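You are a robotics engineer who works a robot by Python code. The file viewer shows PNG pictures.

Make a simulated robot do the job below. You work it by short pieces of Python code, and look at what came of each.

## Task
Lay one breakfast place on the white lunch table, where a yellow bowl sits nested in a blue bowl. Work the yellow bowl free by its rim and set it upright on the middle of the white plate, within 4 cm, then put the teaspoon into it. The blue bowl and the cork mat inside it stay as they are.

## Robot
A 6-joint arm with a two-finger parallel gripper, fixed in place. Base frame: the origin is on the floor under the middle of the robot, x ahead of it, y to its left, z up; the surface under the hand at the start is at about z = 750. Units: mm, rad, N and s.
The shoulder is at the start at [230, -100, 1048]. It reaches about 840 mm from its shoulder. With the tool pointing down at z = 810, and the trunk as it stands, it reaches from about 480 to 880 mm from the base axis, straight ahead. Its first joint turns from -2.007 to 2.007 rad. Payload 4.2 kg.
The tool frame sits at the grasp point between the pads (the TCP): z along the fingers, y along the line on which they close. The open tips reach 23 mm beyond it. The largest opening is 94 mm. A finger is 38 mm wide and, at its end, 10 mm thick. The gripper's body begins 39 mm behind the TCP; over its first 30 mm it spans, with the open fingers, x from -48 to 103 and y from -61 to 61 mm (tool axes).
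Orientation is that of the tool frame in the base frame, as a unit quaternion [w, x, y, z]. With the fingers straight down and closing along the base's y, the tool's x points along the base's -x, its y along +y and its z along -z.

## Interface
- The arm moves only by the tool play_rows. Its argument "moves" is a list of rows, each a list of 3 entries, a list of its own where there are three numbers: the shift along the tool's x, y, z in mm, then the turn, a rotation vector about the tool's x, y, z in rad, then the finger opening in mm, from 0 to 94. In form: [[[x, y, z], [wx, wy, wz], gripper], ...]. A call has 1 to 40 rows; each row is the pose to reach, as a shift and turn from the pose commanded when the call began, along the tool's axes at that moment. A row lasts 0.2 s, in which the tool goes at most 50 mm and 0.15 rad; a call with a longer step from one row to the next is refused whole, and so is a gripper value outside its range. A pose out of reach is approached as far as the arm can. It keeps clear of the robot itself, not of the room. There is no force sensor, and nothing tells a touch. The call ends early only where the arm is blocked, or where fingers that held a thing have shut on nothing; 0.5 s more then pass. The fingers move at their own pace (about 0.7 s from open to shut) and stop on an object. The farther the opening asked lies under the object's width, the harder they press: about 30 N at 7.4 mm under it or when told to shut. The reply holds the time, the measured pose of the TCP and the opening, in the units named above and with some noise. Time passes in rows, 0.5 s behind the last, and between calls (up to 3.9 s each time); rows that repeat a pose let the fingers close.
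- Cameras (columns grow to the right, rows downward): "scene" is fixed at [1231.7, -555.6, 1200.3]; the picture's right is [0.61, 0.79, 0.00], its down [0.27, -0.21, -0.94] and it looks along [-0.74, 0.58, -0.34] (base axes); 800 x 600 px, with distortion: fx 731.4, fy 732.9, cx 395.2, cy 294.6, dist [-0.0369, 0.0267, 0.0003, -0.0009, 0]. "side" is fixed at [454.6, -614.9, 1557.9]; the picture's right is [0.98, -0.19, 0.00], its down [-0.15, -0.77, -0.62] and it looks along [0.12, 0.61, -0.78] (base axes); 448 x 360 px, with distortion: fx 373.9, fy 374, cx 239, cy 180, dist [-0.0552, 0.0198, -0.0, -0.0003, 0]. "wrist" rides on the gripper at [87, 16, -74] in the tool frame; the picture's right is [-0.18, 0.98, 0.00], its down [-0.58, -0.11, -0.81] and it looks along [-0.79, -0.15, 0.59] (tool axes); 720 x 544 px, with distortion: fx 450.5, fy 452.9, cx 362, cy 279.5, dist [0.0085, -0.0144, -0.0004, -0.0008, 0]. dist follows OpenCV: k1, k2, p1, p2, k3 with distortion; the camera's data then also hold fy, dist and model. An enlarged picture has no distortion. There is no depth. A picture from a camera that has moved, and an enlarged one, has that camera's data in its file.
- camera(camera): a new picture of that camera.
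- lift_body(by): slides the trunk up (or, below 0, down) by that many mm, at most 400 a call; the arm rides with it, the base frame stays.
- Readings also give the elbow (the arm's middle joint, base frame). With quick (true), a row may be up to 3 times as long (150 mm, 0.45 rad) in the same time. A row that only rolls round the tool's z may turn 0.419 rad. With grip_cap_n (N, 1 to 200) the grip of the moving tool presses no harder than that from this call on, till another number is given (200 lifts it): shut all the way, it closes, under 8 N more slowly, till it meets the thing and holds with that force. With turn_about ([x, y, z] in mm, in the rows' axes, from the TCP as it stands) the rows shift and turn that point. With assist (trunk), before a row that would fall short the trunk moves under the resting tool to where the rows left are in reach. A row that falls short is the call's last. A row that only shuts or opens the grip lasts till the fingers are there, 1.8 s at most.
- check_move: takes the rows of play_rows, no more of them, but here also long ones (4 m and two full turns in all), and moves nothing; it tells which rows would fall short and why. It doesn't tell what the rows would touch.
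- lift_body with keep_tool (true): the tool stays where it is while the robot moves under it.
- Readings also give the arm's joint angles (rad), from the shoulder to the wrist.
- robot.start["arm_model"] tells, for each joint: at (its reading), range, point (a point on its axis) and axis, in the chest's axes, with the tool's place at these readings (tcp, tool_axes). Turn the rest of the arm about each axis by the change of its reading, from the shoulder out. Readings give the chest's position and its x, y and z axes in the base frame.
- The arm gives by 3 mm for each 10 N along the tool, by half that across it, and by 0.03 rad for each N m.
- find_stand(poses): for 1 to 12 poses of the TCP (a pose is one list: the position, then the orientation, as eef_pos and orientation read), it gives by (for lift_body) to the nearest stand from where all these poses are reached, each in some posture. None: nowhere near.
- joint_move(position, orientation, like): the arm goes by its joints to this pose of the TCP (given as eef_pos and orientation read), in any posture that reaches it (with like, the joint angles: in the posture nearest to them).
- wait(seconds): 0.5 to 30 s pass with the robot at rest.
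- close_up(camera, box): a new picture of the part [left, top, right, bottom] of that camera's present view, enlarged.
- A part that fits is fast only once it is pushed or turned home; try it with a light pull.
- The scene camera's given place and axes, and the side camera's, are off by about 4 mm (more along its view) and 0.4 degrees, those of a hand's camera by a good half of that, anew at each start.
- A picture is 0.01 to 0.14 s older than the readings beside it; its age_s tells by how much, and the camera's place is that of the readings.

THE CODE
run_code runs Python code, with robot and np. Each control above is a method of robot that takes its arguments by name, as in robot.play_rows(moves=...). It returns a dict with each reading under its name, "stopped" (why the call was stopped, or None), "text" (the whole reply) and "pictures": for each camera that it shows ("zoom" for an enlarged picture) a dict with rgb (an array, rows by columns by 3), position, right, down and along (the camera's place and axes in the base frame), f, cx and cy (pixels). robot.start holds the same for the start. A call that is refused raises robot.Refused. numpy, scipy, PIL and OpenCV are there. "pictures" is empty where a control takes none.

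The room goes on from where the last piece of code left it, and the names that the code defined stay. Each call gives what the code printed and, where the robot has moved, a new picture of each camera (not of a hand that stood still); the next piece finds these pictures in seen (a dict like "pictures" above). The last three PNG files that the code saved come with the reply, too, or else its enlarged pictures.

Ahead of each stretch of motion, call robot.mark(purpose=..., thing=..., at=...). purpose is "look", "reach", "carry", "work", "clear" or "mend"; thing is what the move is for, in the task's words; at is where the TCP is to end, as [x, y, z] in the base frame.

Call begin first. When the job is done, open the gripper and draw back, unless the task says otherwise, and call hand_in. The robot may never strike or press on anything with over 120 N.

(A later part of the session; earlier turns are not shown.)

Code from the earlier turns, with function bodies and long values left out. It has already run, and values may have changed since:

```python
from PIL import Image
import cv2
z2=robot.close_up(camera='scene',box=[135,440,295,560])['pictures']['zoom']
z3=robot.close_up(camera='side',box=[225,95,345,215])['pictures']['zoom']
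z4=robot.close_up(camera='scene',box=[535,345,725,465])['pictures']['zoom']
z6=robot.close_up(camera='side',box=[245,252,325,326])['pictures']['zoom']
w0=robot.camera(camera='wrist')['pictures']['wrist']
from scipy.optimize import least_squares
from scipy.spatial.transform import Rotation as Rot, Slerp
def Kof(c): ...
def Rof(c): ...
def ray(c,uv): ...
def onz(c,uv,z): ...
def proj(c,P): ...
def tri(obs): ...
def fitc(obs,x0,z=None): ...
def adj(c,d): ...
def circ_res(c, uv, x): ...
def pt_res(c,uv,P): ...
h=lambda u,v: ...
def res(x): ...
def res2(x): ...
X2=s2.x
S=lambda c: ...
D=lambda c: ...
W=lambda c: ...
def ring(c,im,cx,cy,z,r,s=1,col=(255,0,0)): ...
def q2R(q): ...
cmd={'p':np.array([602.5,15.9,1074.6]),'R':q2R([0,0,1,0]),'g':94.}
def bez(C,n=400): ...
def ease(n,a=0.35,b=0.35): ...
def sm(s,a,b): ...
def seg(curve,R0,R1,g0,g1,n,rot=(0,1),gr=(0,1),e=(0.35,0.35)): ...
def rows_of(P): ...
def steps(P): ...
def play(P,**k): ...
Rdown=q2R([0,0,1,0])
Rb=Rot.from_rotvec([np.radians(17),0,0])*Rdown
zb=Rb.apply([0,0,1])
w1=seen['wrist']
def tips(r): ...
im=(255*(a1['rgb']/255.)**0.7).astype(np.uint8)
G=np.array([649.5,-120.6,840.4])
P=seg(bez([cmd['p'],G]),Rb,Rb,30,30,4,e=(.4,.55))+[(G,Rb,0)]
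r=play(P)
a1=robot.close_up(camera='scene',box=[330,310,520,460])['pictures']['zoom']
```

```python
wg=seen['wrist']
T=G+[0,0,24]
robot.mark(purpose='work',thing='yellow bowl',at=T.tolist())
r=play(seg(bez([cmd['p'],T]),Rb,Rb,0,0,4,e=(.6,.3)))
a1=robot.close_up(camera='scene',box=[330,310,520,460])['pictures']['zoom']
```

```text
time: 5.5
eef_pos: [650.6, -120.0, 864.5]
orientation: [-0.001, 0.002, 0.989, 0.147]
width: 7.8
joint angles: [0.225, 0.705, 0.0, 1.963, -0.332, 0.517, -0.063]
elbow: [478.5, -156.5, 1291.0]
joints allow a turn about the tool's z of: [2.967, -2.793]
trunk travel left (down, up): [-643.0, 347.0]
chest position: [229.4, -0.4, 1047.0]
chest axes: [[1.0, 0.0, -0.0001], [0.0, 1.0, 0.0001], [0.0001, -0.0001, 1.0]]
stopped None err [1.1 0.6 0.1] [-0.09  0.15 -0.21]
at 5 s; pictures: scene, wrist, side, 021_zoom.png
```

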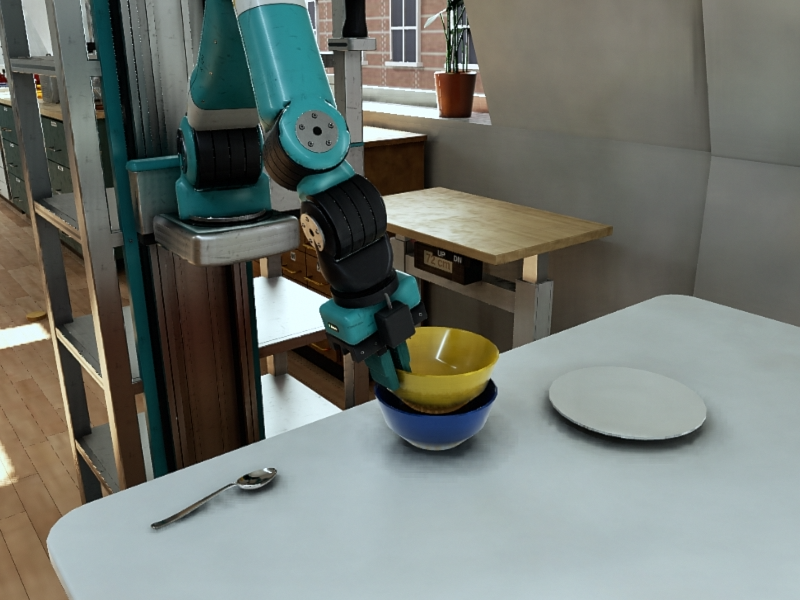

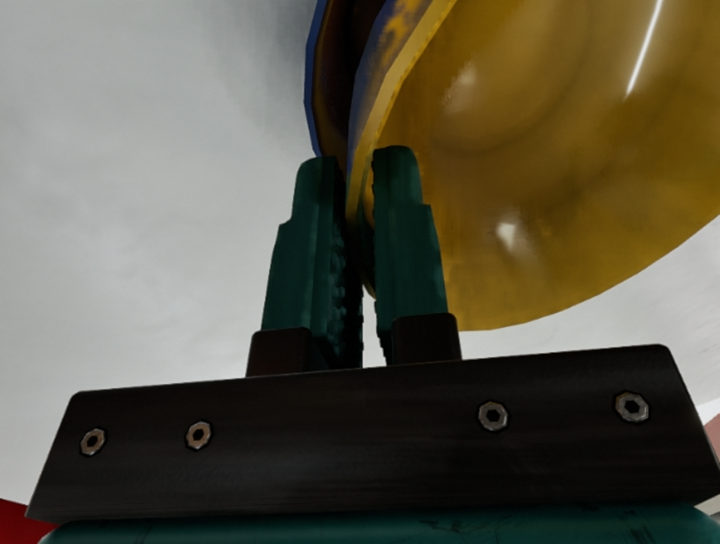

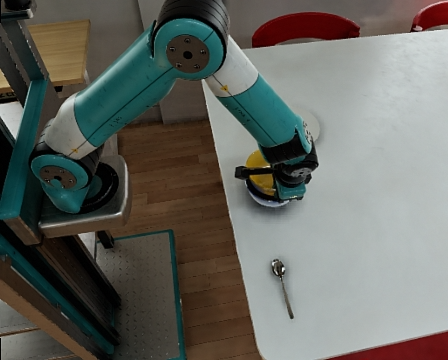

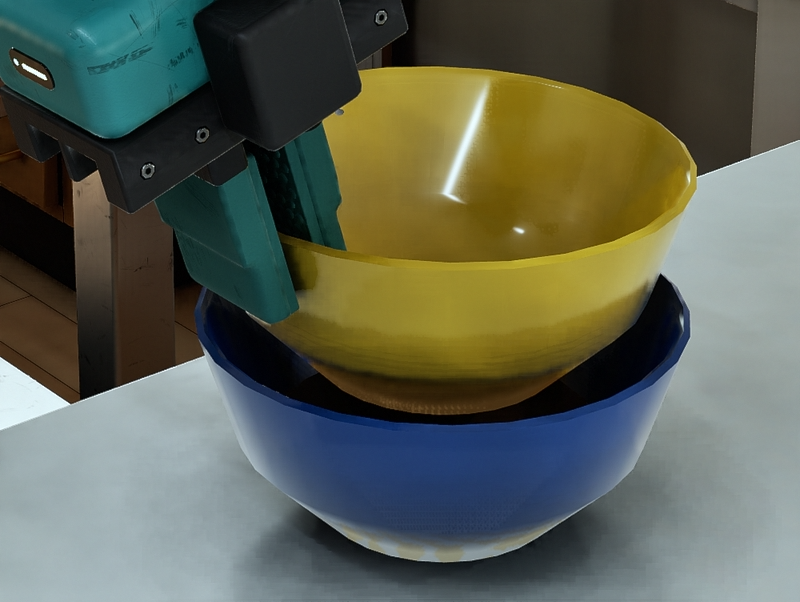

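```python
def enh(rgb,box,s=1,sig=2,w=12):
    g=cv2.GaussianBlur(rgb.astype(np.float32).mean(2),(0,0),sig)
    m=np.median(g[box[1]:box[3],box[0]:box[2]])
    o=np.clip((g-m)/w*127+127,0,255).astype(np.uint8)
    return cv2.cvtColor(cv2.resize(o,None,fx=s,fy=s,interpolation=cv2.INTER_CUBIC),cv2.COLOR_GRAY2RGB)
Image.fromarray(enh(z4['rgb'],(300,240,480,340),1,3,9)).save('a.png')
Image.fromarray(enh(w0['rgb'][:200,440:],(80,20,180,100),3,1.5,14)).save('b.png')
Image.fromarray(enh(z3['rgb'][:190,120:350],(70,70,160,120),4,1.5,8)).save('c.png')
```

```text
at 5 s; pictures: a.png, b.png, c.png
```

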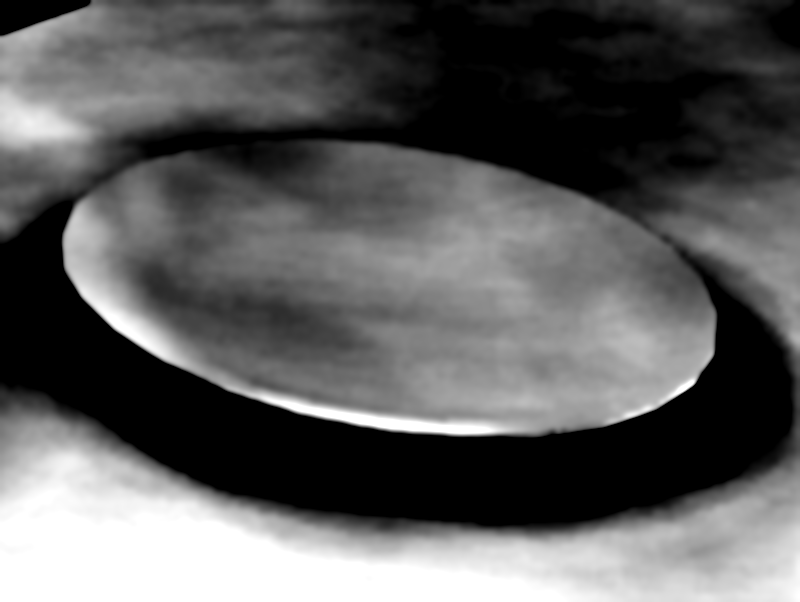

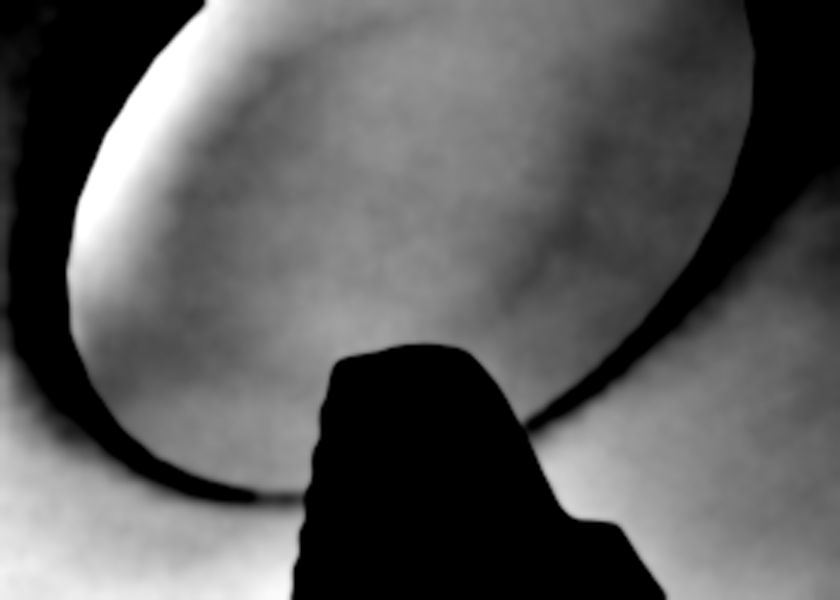

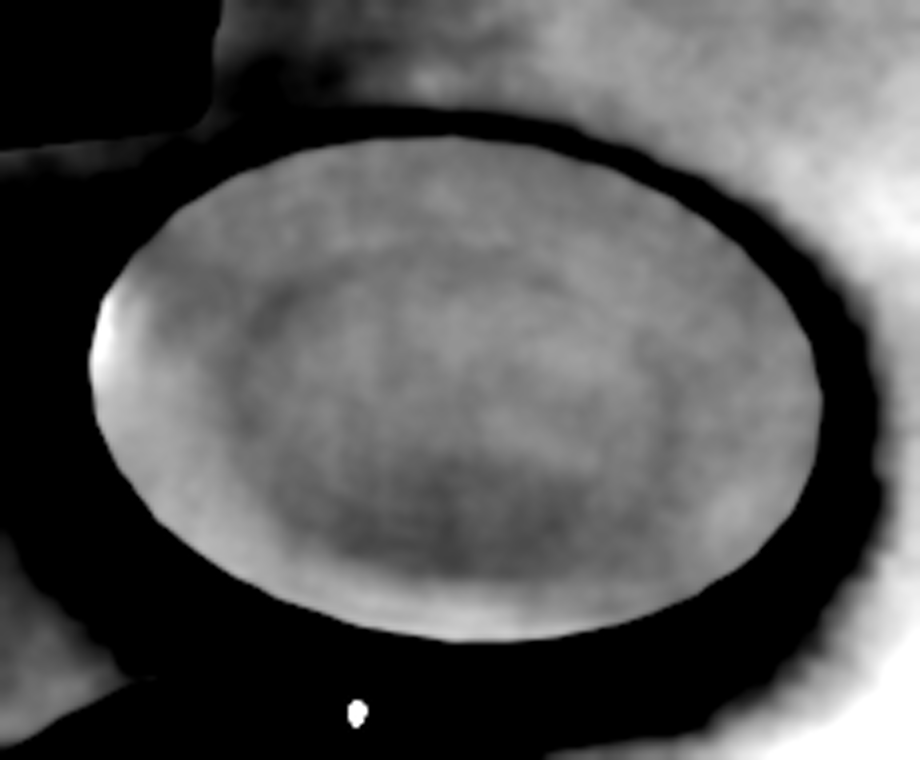

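```python
f3=(np.array([(238,385),(272,315),(340,272),(430,254),(540,275),(650,355),(672,430),(660,490),(250,450)])+.5)/4-.5+[120,0]
fw=(np.array([(380,18),(320,42),(265,78),(520,285),(565,225),(595,160)])+.5)/3-.5+[440,0]
for obs in([(D(z3),f3)],[(W(w0),fw)],[(D(z3),f3),(W(w0),fw)]):
    s_=least_squares(lambda x:sum([circ_res(c,u,np.r_[758.6,170,x]) for c,u in obs],[]),[756,57]); print(s_.x,s_.fun)
# bowl pose in hand
ya=[(362,69),(420,66),(480,69),(545,81),(600,98),(648,118),(680,143),(696,170),(695,192),(680,216),(645,240),(590,258),(520,268),(440,270),(370,264),(310,251)]
ywr=[(432,0),(405,45),(378,95),(361,140),(470,331),(520,325),(580,303),(640,272),(690,240),(718,216)]
def circ3(c,uv,x,R=71.9):
    Rm=Rot.from_rotvec([x[3],x[4],0]); th=np.linspace(0,2*np.pi,1441)
    q=proj(c,x[:3]+Rm.apply(np.c_[R*np.cos(th),R*np.sin(th),0*th])); sc=np.linalg.norm(x[:3]-c['position'])/c['f']; out=[]
    for u in np.array(uv,float):
        i=np.argmin(((q[:-1]-u)**2).sum(1)); t=q[i+1]-q[i]; t/=np.linalg.norm(t); e=u-q[i]; out.append((t[0]*e[1]-t[1]*e[0])*sc)
    return out
s_=least_squares(lambda x:circ3(S(a1),ya,x)+circ3(W(seen['wrist']),ywr,x),[650,-51,860,0,0]); print(s_.x[:3],np.degrees(s_.x[3:]),s_.fun)
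```

```text
[759.48  56.22] [-0.61 -0.04  0.33  0.81 -0.14 -0.58 -0.72  1.7  -0.49]
[756.15  58.01] [-1.39 -0.09  1.31 -0.7  -0.61  1.32]
[757.16  57.5 ] [-1.79 -0.01  0.96  1.68  0.71 -0.43 -1.75 -0.24 -2.62 -0.04  1.21  2.54
 -0.96 -0.75  1.42]
[653.57 -53.55 860.7 ] [-1.57  0.75] [-0.01  0.05  0.   -0.63 -1.17 -0.85 -1.12 -1.18 -1.1  -0.55 -0.04 -0.02
 -0.12  0.2   0.66  0.83  0.79 -0.48 -1.   -1.79 -1.63 -0.33  0.09  0.83
  1.75  1.57]
at 5 s; pictures: none, as the robot has not moved
```

```python
wl=seen['wrist']
E=np.array([757.8,100.2,823.3])
C=bez([cmd['p'],cmd['p']+[0,0,62],(cmd['p']+E)/2*[1,1,0]+[0,0,915],E+[0,0,70],E+[0,0,8]])
def gap(p):
    o=p-G; d=np.hypot(o[0],o[1]); zb_=774.5+o[2]
    prof=np.r_[np.c_[np.linspace(0,35,20),np.zeros(20)],np.c_[np.linspace(35,61,20),np.linspace(0,25,20)],np.c_[np.linspace(61,72,20),np.linspace(25,62,20)]]
    th=np.linspace(0,np.pi,90); rr=np.hypot(70*np.cos(th)-d,70*np.sin(th))
    return np.hypot(rr[:,None]-prof[:,0],811.5-zb_-prof[:,1]).min()
print([round(gap(p)) for p in C[::20]],C[:,2].max())
P=seg(C,Rb,Rb,0,0,13,e=(.4,.45))+[(E+[0,0,4.5],Rb,0),(E+[0,0,1.8],Rb,0),(E,Rb,0)]
print(steps(P)); print(np.array([p for p,_,_ in P]))
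assert min(gap(p) for p in C)>12
robot.mark(purpose='carry',thing='yellow bowl',at=E.tolist())
r=play(P)
a1=robot.close_up(camera='scene',box=[530,310,730,460])['pictures']['zoom']
```

```text
[15, 22, 25, 25, 23, 25, 28, 29, 29, 29, 32, 43, 52, 61, 71, 82, 92, 99, 104, 106] 906.9595236681012
(np.float64(33.08385644025604), 0.0)
[[ 649.64 -120.32  869.38]
 [ 651.82 -115.86  882.83]
 [ 659.46 -100.29  896.93]
 [ 671.58  -75.58  904.79]
 [ 685.74  -46.72  906.96]
 [ 700.28  -17.08  904.98]
 [ 714.66   12.25  899.73]
 [ 728.63   40.72  891.24]
 [ 741.15   66.25  879.38]
 [ 750.79   85.9   864.35]
 [ 756.17   96.88  848.06]
 [ 757.7    99.99  835.68]
 [ 757.8   100.2   831.3 ]
 [ 757.8   100.2   827.8 ]
 [ 757.8   100.2   825.1 ]
 [ 757.8   100.2   823.3 ]]
time: 8.9
eef_pos: [757.4, 101.2, 833.8]
orientation: [0.001, -0.001, 0.987, 0.159]
width: 7.8
joint angles: [-0.215, 1.012, 0.0, 1.395, -0.387, 0.628, 0.459]
elbow: [537.6, -32.9, 1203.4]
joints allow a turn about the tool's z of: [2.443, -3.316]
trunk travel left (down, up): [-643.0, 347.0]
chest position: [229.0, -0.1, 1047.8]
chest axes: [[1.0, -0.0001, 0.0007], [0.0001, 1.0, 0.0002], [-0.0007, -0.0002, 1.0]]
stopped None err [-0.4  1.  10.5] [ 1.3  -0.13  0.1 ]
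at 9 s; pictures: scene, wrist, side, 024_zoom.png
```

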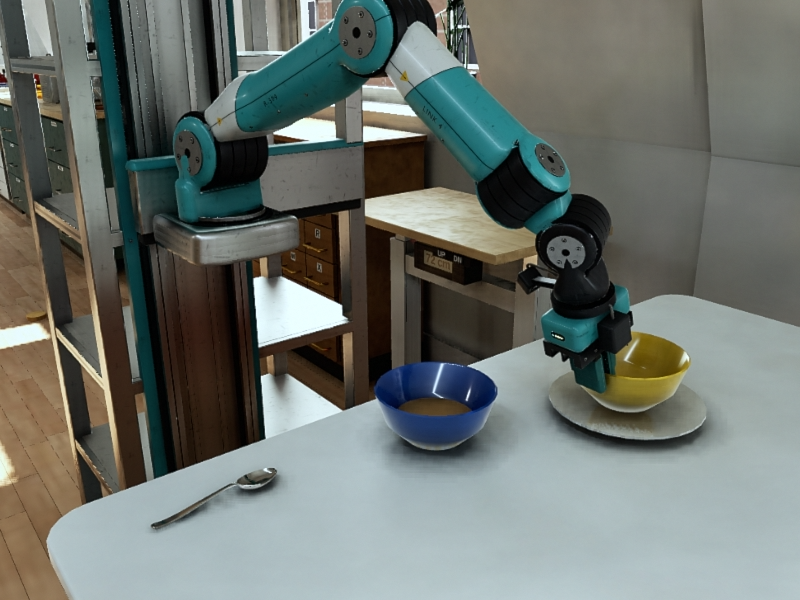

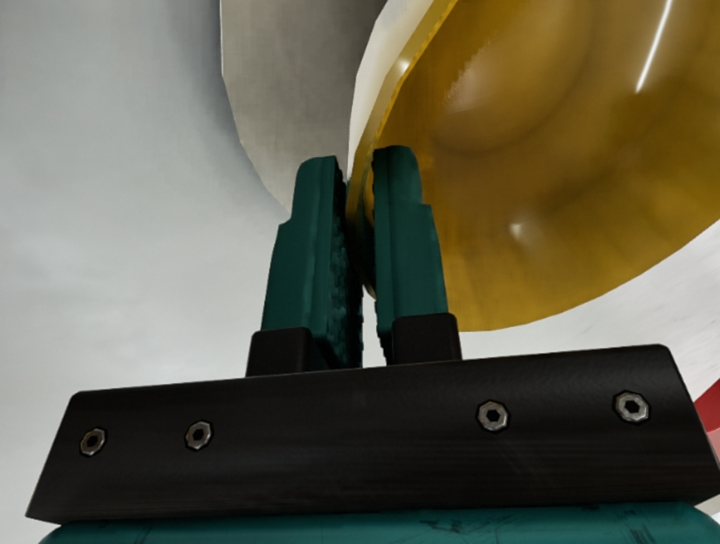

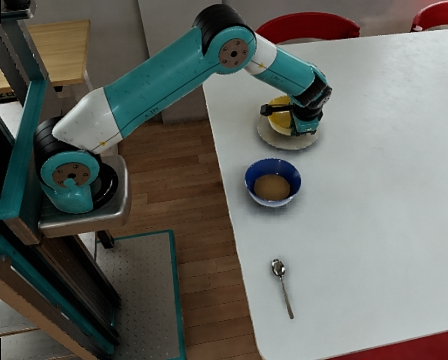

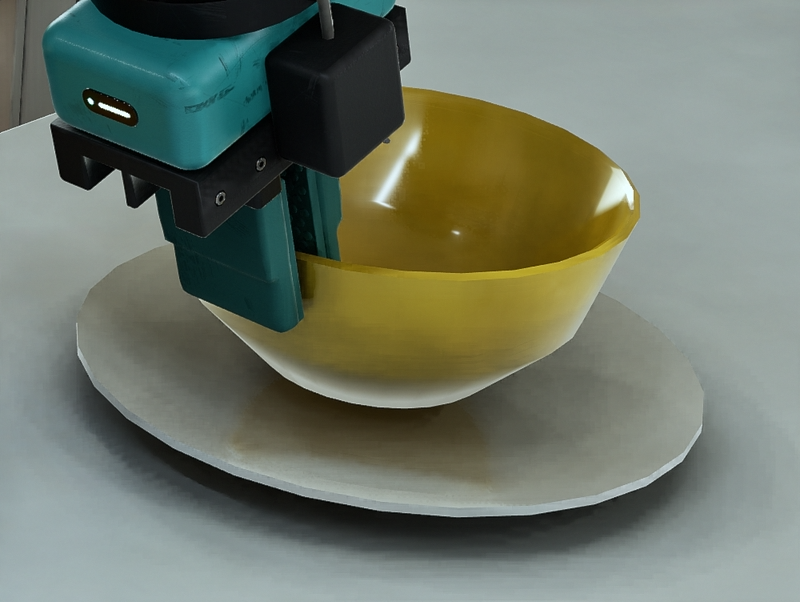

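```python
rpl=r
a2=robot.close_up(camera='scene',box=[565,350,698,450])['pictures']['zoom']
e1=robot.close_up(camera='scene',box=[30,440,230,590])['pictures']['zoom']
e2=robot.close_up(camera='side',box=[225,270,335,358])['pictures']['zoom']
im=(255*(a2['rgb']/255.)**0.7).astype(np.uint8)
ring(S(a2),im,758.6,170,769.1,94.5); ring(S(a2),im,758.6,172,768.5,35,1,(0,0,255)); ring(S(a2),im,758.6,171,830.5,72,1,(0,0,255))
Image.fromarray(im).save('a.png'); Image.fromarray(e1['rgb']).save('b.png'); Image.fromarray(cv2.resize(e2['rgb'],None,fx=2,fy=2,interpolation=cv2.INTER_CUBIC)).save('c.png')
```

```text
at 9 s; pictures: a.png, b.png, c.png
```

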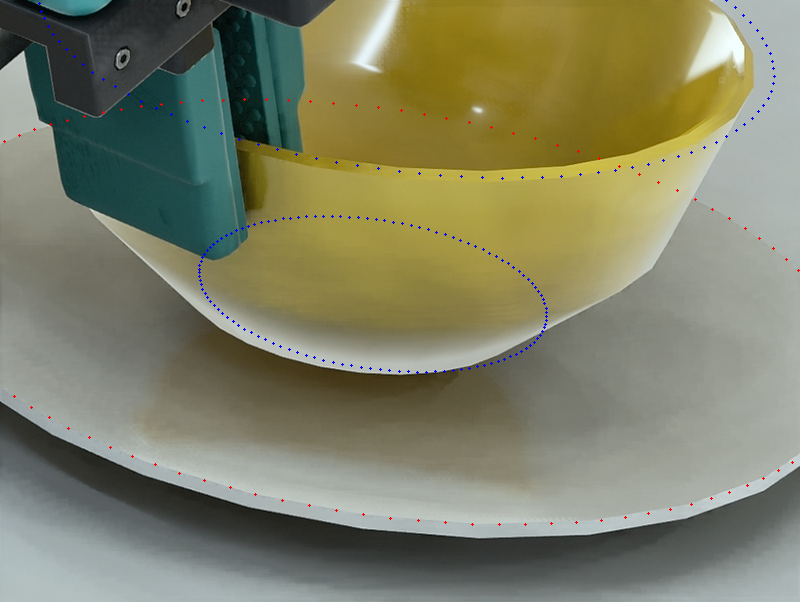

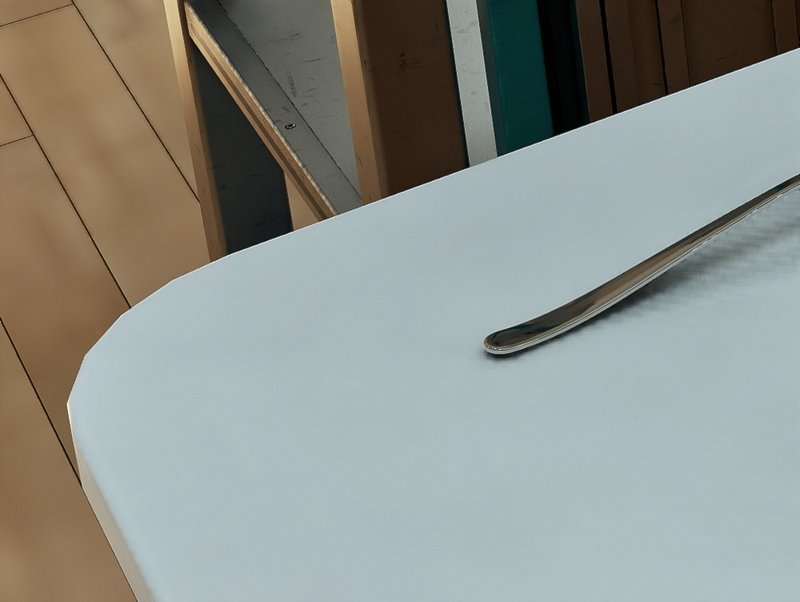

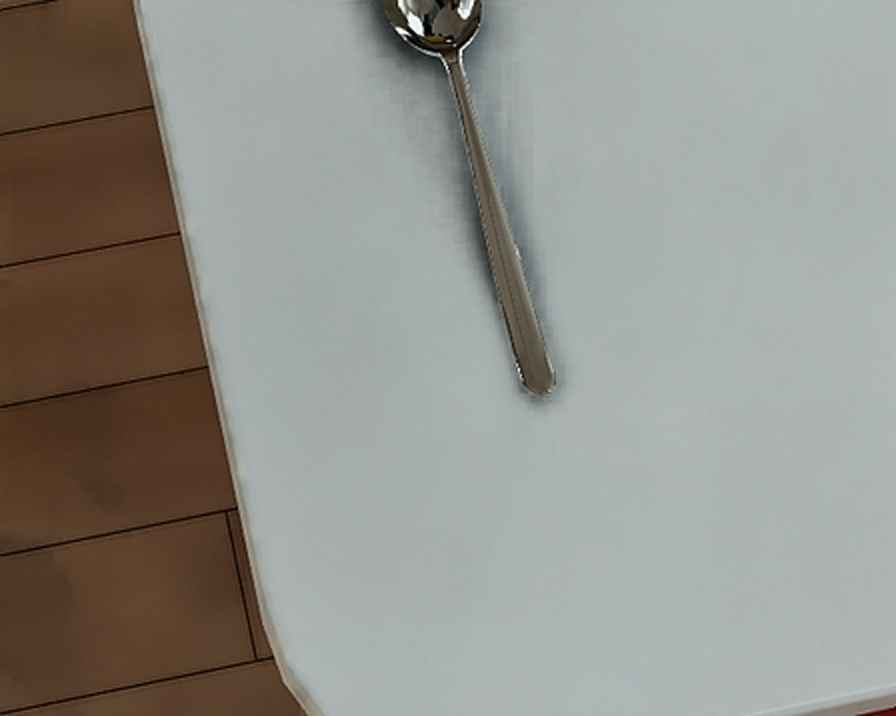

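```python
E2=np.array([756.8,100.3,832.8])
U=E2-48*zb
robot.mark(purpose='clear',thing='yellow bowl',at=U.tolist())
P=[(E2,Rb,0),(E2,Rb,30)]+seg(bez([E2,U]),Rb,Rb,30,30,4,e=(.6,.3))
r=play(P)
a1=robot.close_up(camera='scene',box=[530,310,730,460])['pictures']['zoom']
```

```text
time: 10.7
eef_pos: [757.1, 86.7, 879.9]
orientation: [0.002, -0.002, 0.989, 0.147]
width: 30.0
joint angles: [-0.199, 0.908, 0.0, 1.433, -0.382, 0.702, 0.459]
elbow: [523.9, -39.4, 1233.2]
joints allow a turn about the tool's z of: [2.443, -3.316]
trunk travel left (down, up): [-643.0, 347.0]
chest position: [230.5, 0.0, 1047.8]
chest axes: [[1.0, 0.0, 0.0], [0.0, 1.0, 0.0], [0.0, 0.0, 1.0]]
stopped None err [0.3  0.43 1.2 ] [-0.09 -0.26  0.19]
at 11 s; pictures: scene, wrist, side, 030_zoom.png
```

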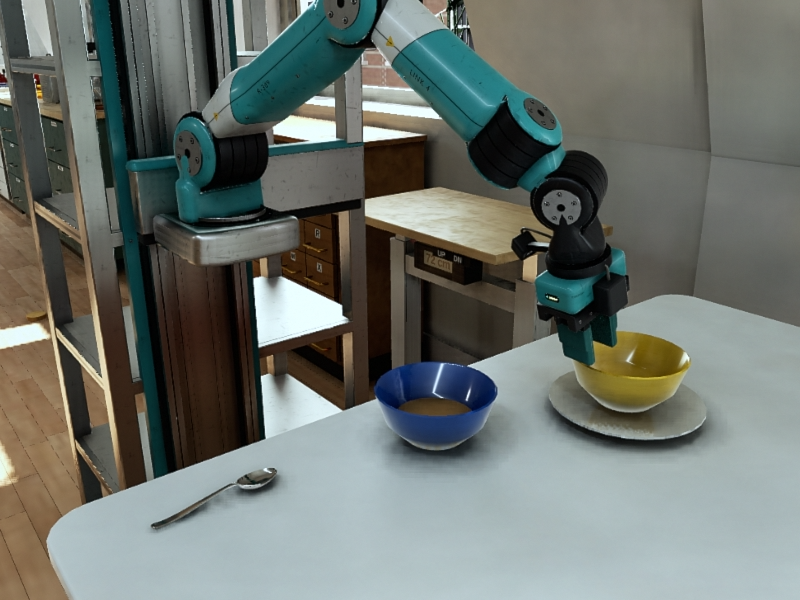

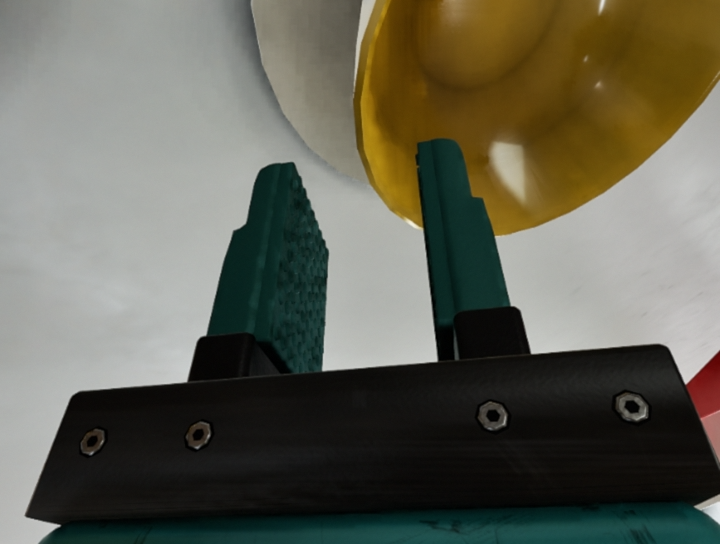

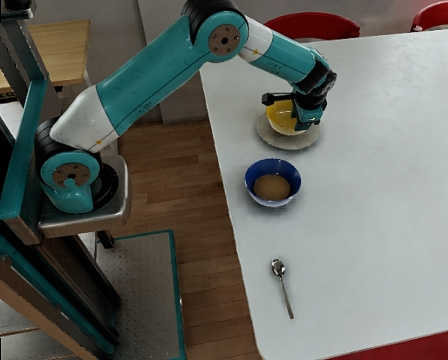

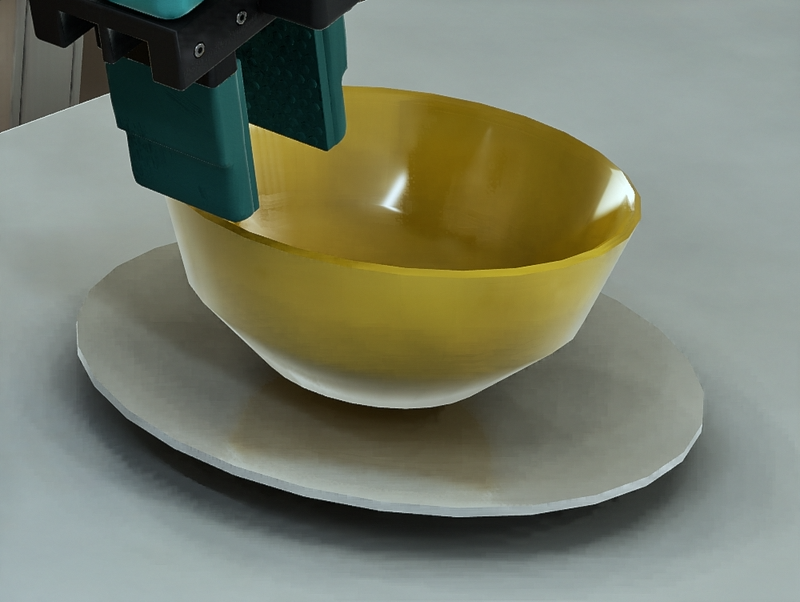

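```python
w2=seen['wrist']; r2=r; a2_=a1
Rs=Rot.from_rotvec([0,0,np.pi/2])*Rdown; print(Rs.as_matrix())
SG=np.array([613.5,-318,772.]); Spre=SG+[0,0,42]
C=bez([cmd['p'],cmd['p']+[-25,-110,45],Spre+[10,30,130],Spre])
def seg2(curve,R0,R1,g0,g1,n,e=(.35,.35),er=(.2,.2),nr=None):
    P=seg(curve,R0,R1,g0,g1,n,e=e); nr=nr or n
    sl=Slerp([0,1],Rot.concatenate([R0,R1])); s=np.r_[ease(nr,*er),np.ones(n-nr)]
    return [(p,sl(min(1.,float(t))),g) for (p,_,g),t in zip(P,s)]
P=seg2(C,Rb,Rs,30,30,14,e=(.3,.4),nr=13)
print(steps(P)); print(np.array([p for p,_,_ in P]))
Rp=Rot.from_rotvec([np.radians(-30),0,0])*Rs
ck=robot.check_move(moves=rows_of(P+[(SG,Rs,30),(SG+[0,0,120],Rs,30),(np.array([757,140,900]),Rp,30),(np.array([757,150,825]),Rp,30)])); print(ck['text'])
if 'every row' in ck['text']:
    robot.mark(purpose='reach',thing='teaspoon',at=SG.tolist())
    r=play(P); r3=r
    a3=robot.close_up(camera='scene',box=[125,410,305,545])['pictures']['zoom']
    a4=robot.close_up(camera='scene',box=[530,310,730,460])['pictures']['zoom']
    a5=robot.close_up(camera='side',box=[248,88,328,153])['pictures']['zoom']
```

```text
[[-0. -1.  0.]
 [-1.  0.  0.]
 [-0.  0. -1.]]
(np.float64(45.18231719192547), 0.14334704658831973)
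[[ 754.99   78.62  881.7 ]
 [ 749.15   56.61  889.11]
 [ 739.08   23.    897.94]
 [ 725.78  -17.59  905.63]
 [ 711.04  -59.98  910.75]
 [ 695.69 -102.42  912.98]
 [ 679.94 -144.76  912.05]
 [ 664.   -186.75  907.28]
 [ 648.2  -227.76  897.47]
 [ 633.82 -264.77  881.42]
 [ 622.84 -293.06  859.72]
 [ 616.52 -309.61  836.86]
 [ 614.04 -316.41  820.02]
 [ 613.5  -318.    814.  ]]
would fall short: row 17, 18 (row 17: the arm can't take that pose from this posture; short by 35.0 mm and 0.035 rad; no clear posture reaches the last pose from here; it does with the tool turned by [0.0, -0.227, 0.122] rad about the base axes; with assist the robot looks for a place from which the rows are in reach)
at 11 s; pictures: scene, wrist, side
```

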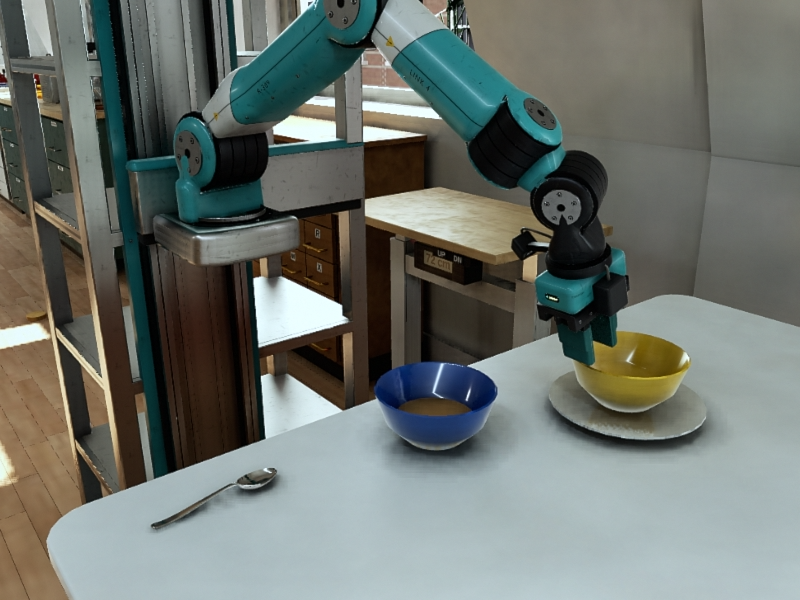

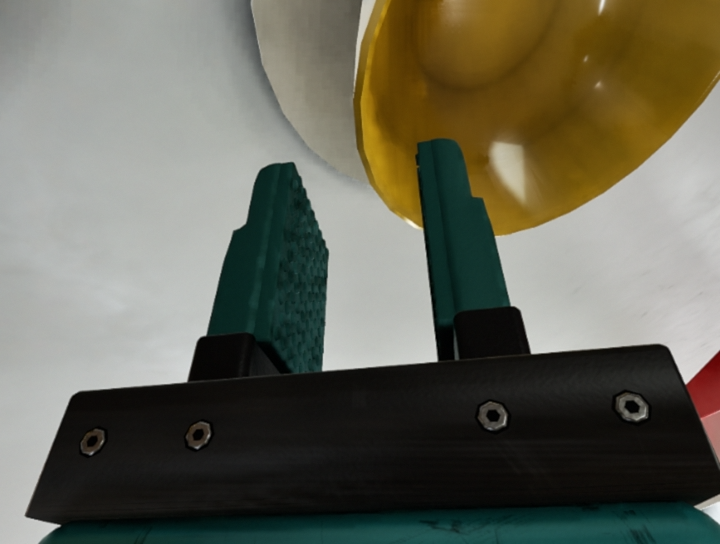

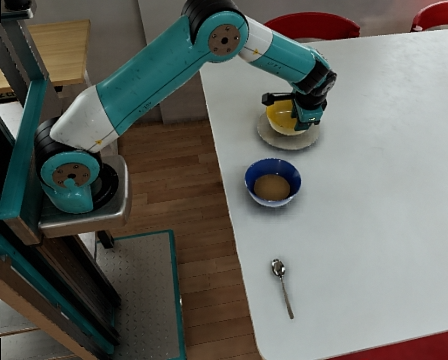

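```python
BC=np.array([757.,169.,0])
for yaw in (15,30,45,60,75,90):
    Rz=Rot.from_rotvec([0,0,np.radians(yaw)]); Rp=Rz*Rot.from_rotvec([np.radians(-32),0,0])*Rs
    hd=Rz.apply([0,1,0]); p=BC-20*hd+[0,0,825]
    ck=robot.check_move(moves=rows_of(P+[(SG,Rs,30),(SG+[0,0,120],Rs,30),(p+[0,0,80],Rp,30),(p,Rp,30),(p+[0,0,120]+20*hd,Rp,30)])); print(yaw,ck['text'][:200])
```

```text
15 would fall short: row 17, 18, 19 (row 17: the arm can't take that pose from this posture; short by 20.0 mm and 0.017 rad; no clear posture reaches the last pose from here; it does with the tool turned
30 every row is in reach
45 every row is in reach
60 every row is in reach
75 every row is in reach
90 would fall short: row 17, 18, 19 (row 17: joint 6 at its end (1 is at the shoulder); short by 56.0 mm and 0.524 rad; another posture of the arm reaches the last pose; with assist the robot looks for a
at 11 s; pictures: scene, wrist, side
```

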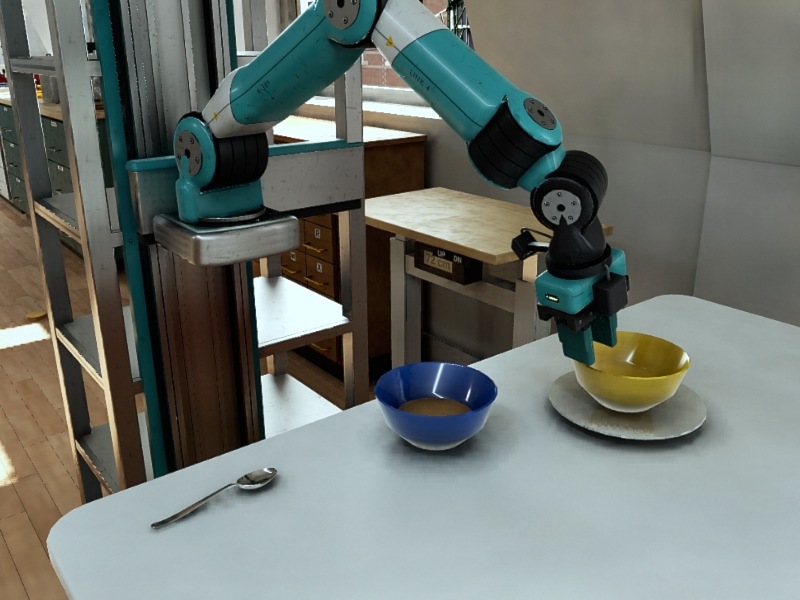

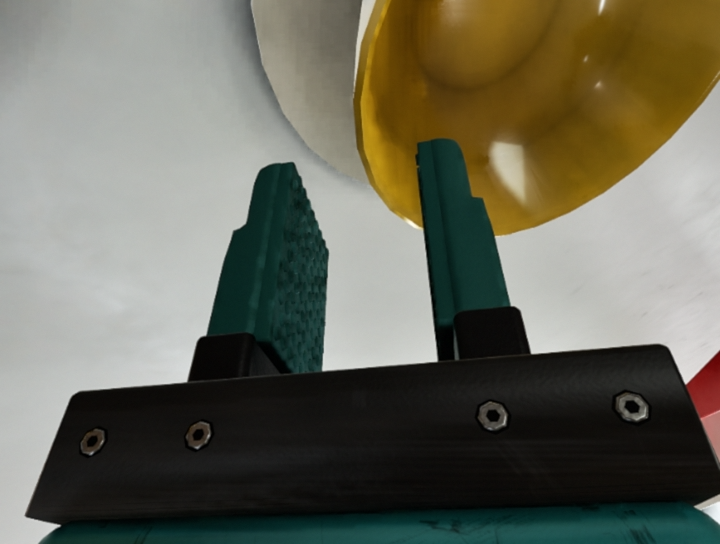

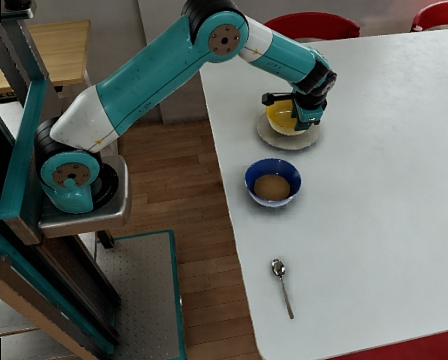

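```python
robot.mark(purpose='reach',thing='teaspoon',at=SG.tolist())
r=play(P); r3=r
a3=robot.close_up(camera='scene',box=[125,410,305,545])['pictures']['zoom']
a4=robot.close_up(camera='scene',box=[530,310,730,460])['pictures']['zoom']
a5=robot.close_up(camera='side',box=[248,88,328,153])['pictures']['zoom']
```

```text
time: 14.0
eef_pos: [610.6, -319.6, 815.7]
orientation: [-0.001, 0.708, -0.706, 0.001]
width: 30.0
joint angles: [0.52, 0.815, 0.0, 1.906, -0.002, 0.419, -2.091]
elbow: [471.4, -238.4, 1260.6]
joints allow a turn about the tool's z of: [5.061, -0.873]
trunk travel left (down, up): [-643.0, 347.0]
chest position: [230.6, -0.1, 1047.8]
chest axes: [[1.0, 0.0, -0.0001], [0.0, 1.0, 0.0001], [0.0001, -0.0001, 1.0]]
stopped None err [-2.9 -1.6  1.7] [-0.   -0.16  0.16]
at 14 s; pictures: scene, wrist, side, 042_zoom.png, 043_zoom.png, 044_zoom.png
```

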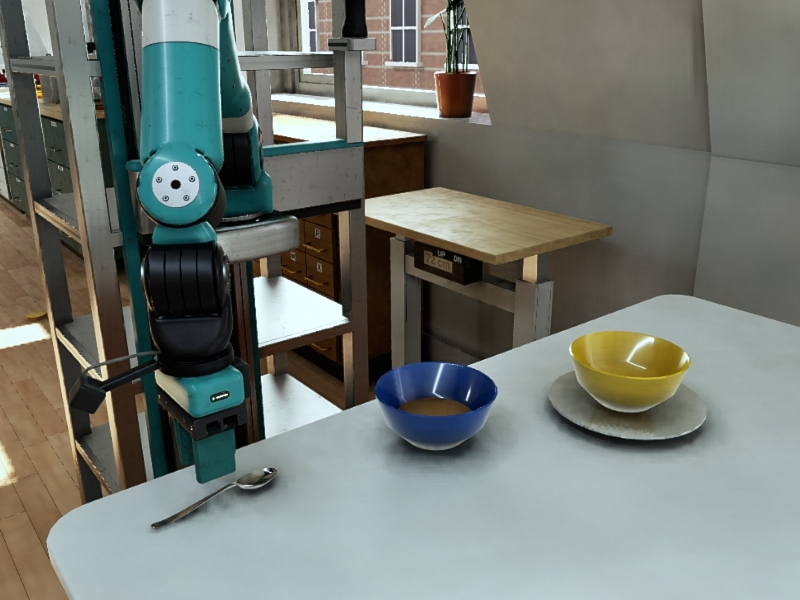

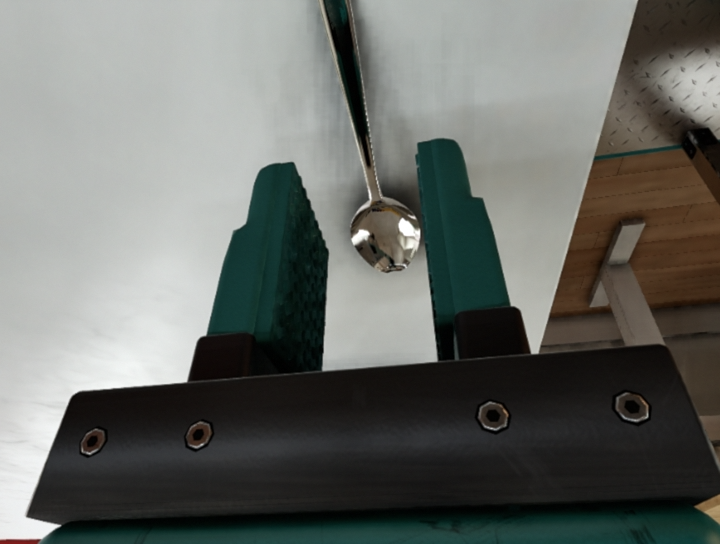

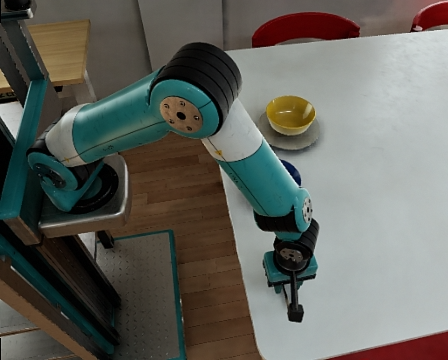

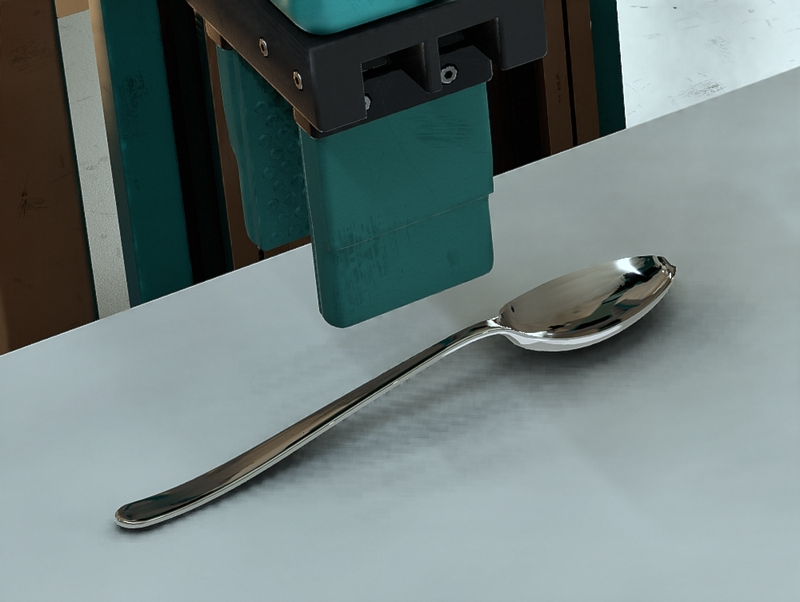

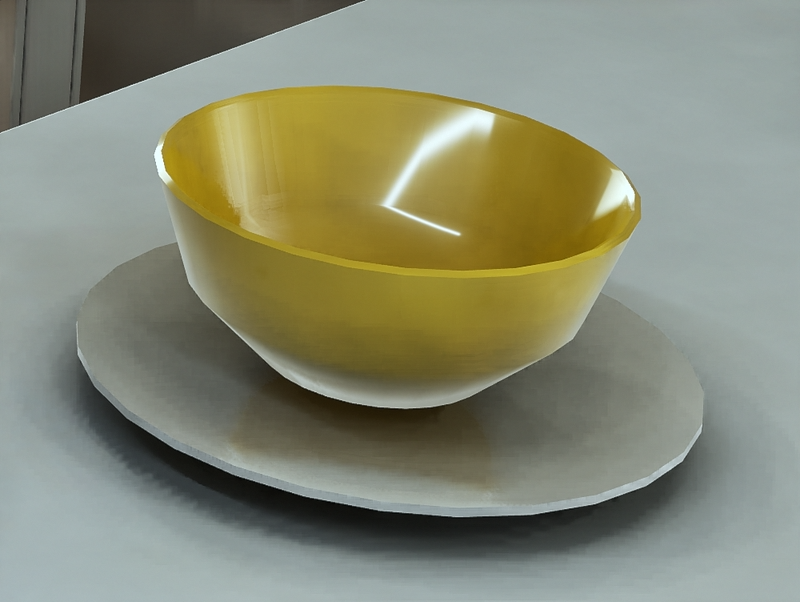

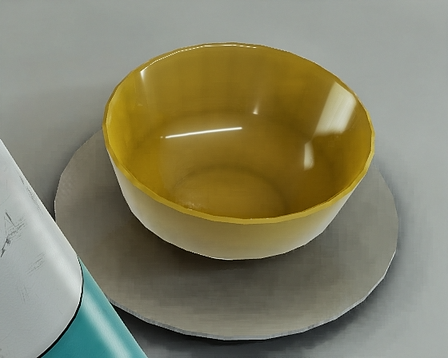

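```python
w3=seen['wrist']
q=robot.close_up(camera='wrist',box=[200,0,560,290]); w3z=q['pictures']['zoom']; print(q['text']); print(w3['position'],w3z['position'])
print('tip',tri([(S(z2),(708,150)),(D(z6),h(364,66)),(W(w3),(392,271))]))
print('neck',tri([(S(z2),(508,214)),(D(z6),h(407,243)),(W(w3),(376,199))]))
print('tip',tri([(S(z2),(708,150)),(W(w3),(392,271))]))
print('neck',tri([(S(z2),(508,214)),(W(w3),(376,199))]))
def onx(c,uv,x):
    d=ray(c,uv); t=(x-c['position'][0])/d[:,0]; return c['position']+d*t[:,None]
cl=[(508,212),(470,223),(420,251),(360,287),(300,325),(240,361),(180,394),(130,415),(88,430)]
prof=onx(S(z2),cl,613); print(prof)
print(onz(W(w3),[(376,199)],761),onz(W(w3),[(357,100)],756),onz(W(w3),[(336,3)],751))
y4=[(155,153),(165,131),(192,110),(235,94),(290,86),(350,86),(410,92),(470,102),(530,119),(580,141),(618,167),(640,195),(640,220),(622,243),(580,263),(520,275),(450,278),(380,272),(315,260),(255,241),(205,216),(168,186)]
y6=[(103,125),(110,97),(132,71),(165,53),(205,44),(245,44),(290,53),(330,73),(360,101),(375,135),(370,168),(348,196),(310,215),(265,223),(220,221),(175,209),(138,188),(112,158)]
s_=least_squares(lambda x:circ_res(S(a4),y4,x)+circ_res(D(a5),y6,x),[757,169,830,72]); print(s_.x,np.abs(s_.fun).max())
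im=(255*(a3['rgb']/255.)**0.7).astype(np.uint8)
R_=q2R(r3['orientation']);p_=np.array(r3['eef_pos'])
tp=[p_+R_.apply([sx*19,sy*g,23]) for sy in(-1,1) for sx in(1,-1) for g in(15,25)]
for u in proj(S(a3),tp): cv2.circle(im,(int(u[0]),int(u[1])),2,(255,0,0),-1)
Image.fromarray(im).save('a.png'); Image.fromarray(w3z['rgb']).save('b.png')
# table edge from scene and wrist
for z in (742,745,748,751):
    print(z,onz(S(a3),[(0,355),(400,217),(799,67)],z)[:,:2].ravel(),onz(W(w3),[(638,0),(594,158),(540,345)],z)[:,:2].ravel())
```

```text
1.89 times; it has an f, cx and cy of its own
[ 594.1 -405.8  890.5] [ 594.1 -405.8  890.5]
tip (array([ 613.09, -243.87,  759.3 ]), [1.1, 1.1, 2.0])
neck (array([ 612.06, -290.7 ,  761.31]), [0.5, 0.7, 1.1])
tip (array([ 612.  , -242.87,  758.5 ]), [1.3, 1.3])
neck (array([ 611.74, -290.08,  761.04]), [0.7, 0.7])
[[ 613.   -291.05  761.84]
 [ 613.   -299.59  762.72]
 [ 613.   -310.95  760.72]
 [ 613.   -324.41  757.81]
 [ 613.   -337.67  754.49]
 [ 613.   -350.65  751.69]
 [ 613.   -363.33  749.61]
 [ 613.   -373.55  749.36]
 [ 613.   -381.93  749.74]]
[[ 611.69 -289.06  761.  ]] [[ 611.63 -327.    756.  ]] [[ 612.39 -353.49  751.  ]]
[757.35 167.17 830.94  71.59] 0.8002188029790965
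742 [ 523.29 -380.24  526.07 -277.7   523.31 -155.85] [ 526.61 -335.09  526.59 -277.25  527.21 -121.09]
745 [ 527.95 -381.38  530.71 -279.52  527.96 -158.47] [ 528.04 -336.59  528.02 -279.96  528.63 -127.07]
748 [ 532.6  -382.53  535.34 -281.34  532.62 -161.1 ] [ 529.48 -338.08  529.46 -282.67  530.05 -133.05]
751 [ 537.26 -383.67  539.98 -283.16  537.28 -163.72] [ 530.91 -339.58  530.89 -285.38  531.47 -139.03]
at 14 s; pictures: a.png, b.png
```

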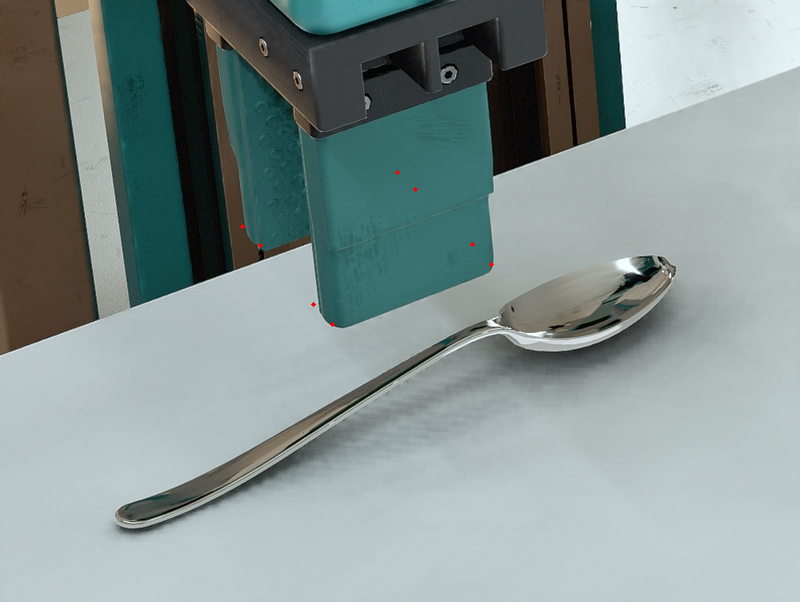

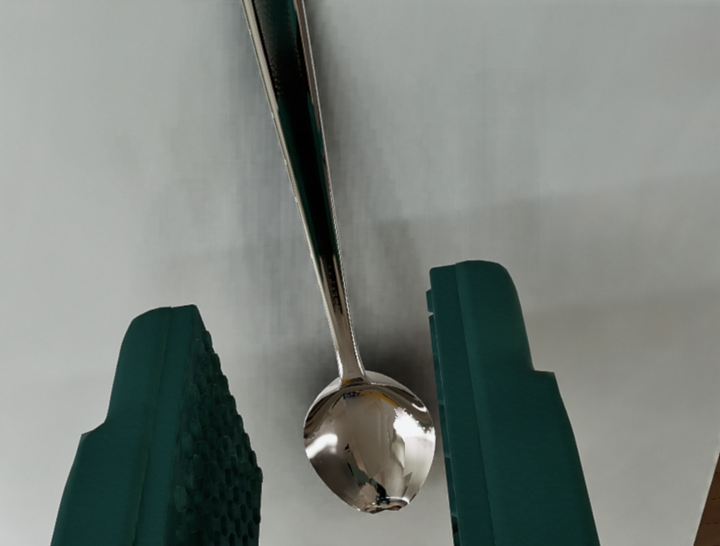

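```python
SGc=np.array([614.7,-317.0,769.3])
robot.mark(purpose='reach',thing='teaspoon',at=[612,-318,771])
P=seg(bez([cmd['p'],SGc+[0,0,20],SGc]),Rs,Rs,30,30,4,e=(.4,.6))+[(SGc,Rs,0)]
r=play(P); r4=r
a6=robot.close_up(camera='scene',box=[125,410,305,545])['pictures']['zoom']
```

```text
time: 15.6
eef_pos: [613.5, -316.8, 774.3]
orientation: [-0.001, 0.708, -0.706, 0.0]
width: 5.9
joint angles: [0.515, 0.925, 0.0, 1.871, 0.0, 0.346, -2.087]
elbow: [491.6, -248.9, 1229.6]
joints allow a turn about the tool's z of: [5.061, -0.873]
trunk travel left (down, up): [-643.0, 347.0]
chest position: [230.2, 0.0, 1047.9]
chest axes: [[1.0, -0.0001, 0.0003], [0.0001, 1.0, 0.0], [-0.0003, 0.0, 1.0]]
stopped None err [-1.2  0.2  5. ] [ 0.08 -0.08  0.16]
at 16 s; pictures: scene, wrist, side, 048_zoom.png
```

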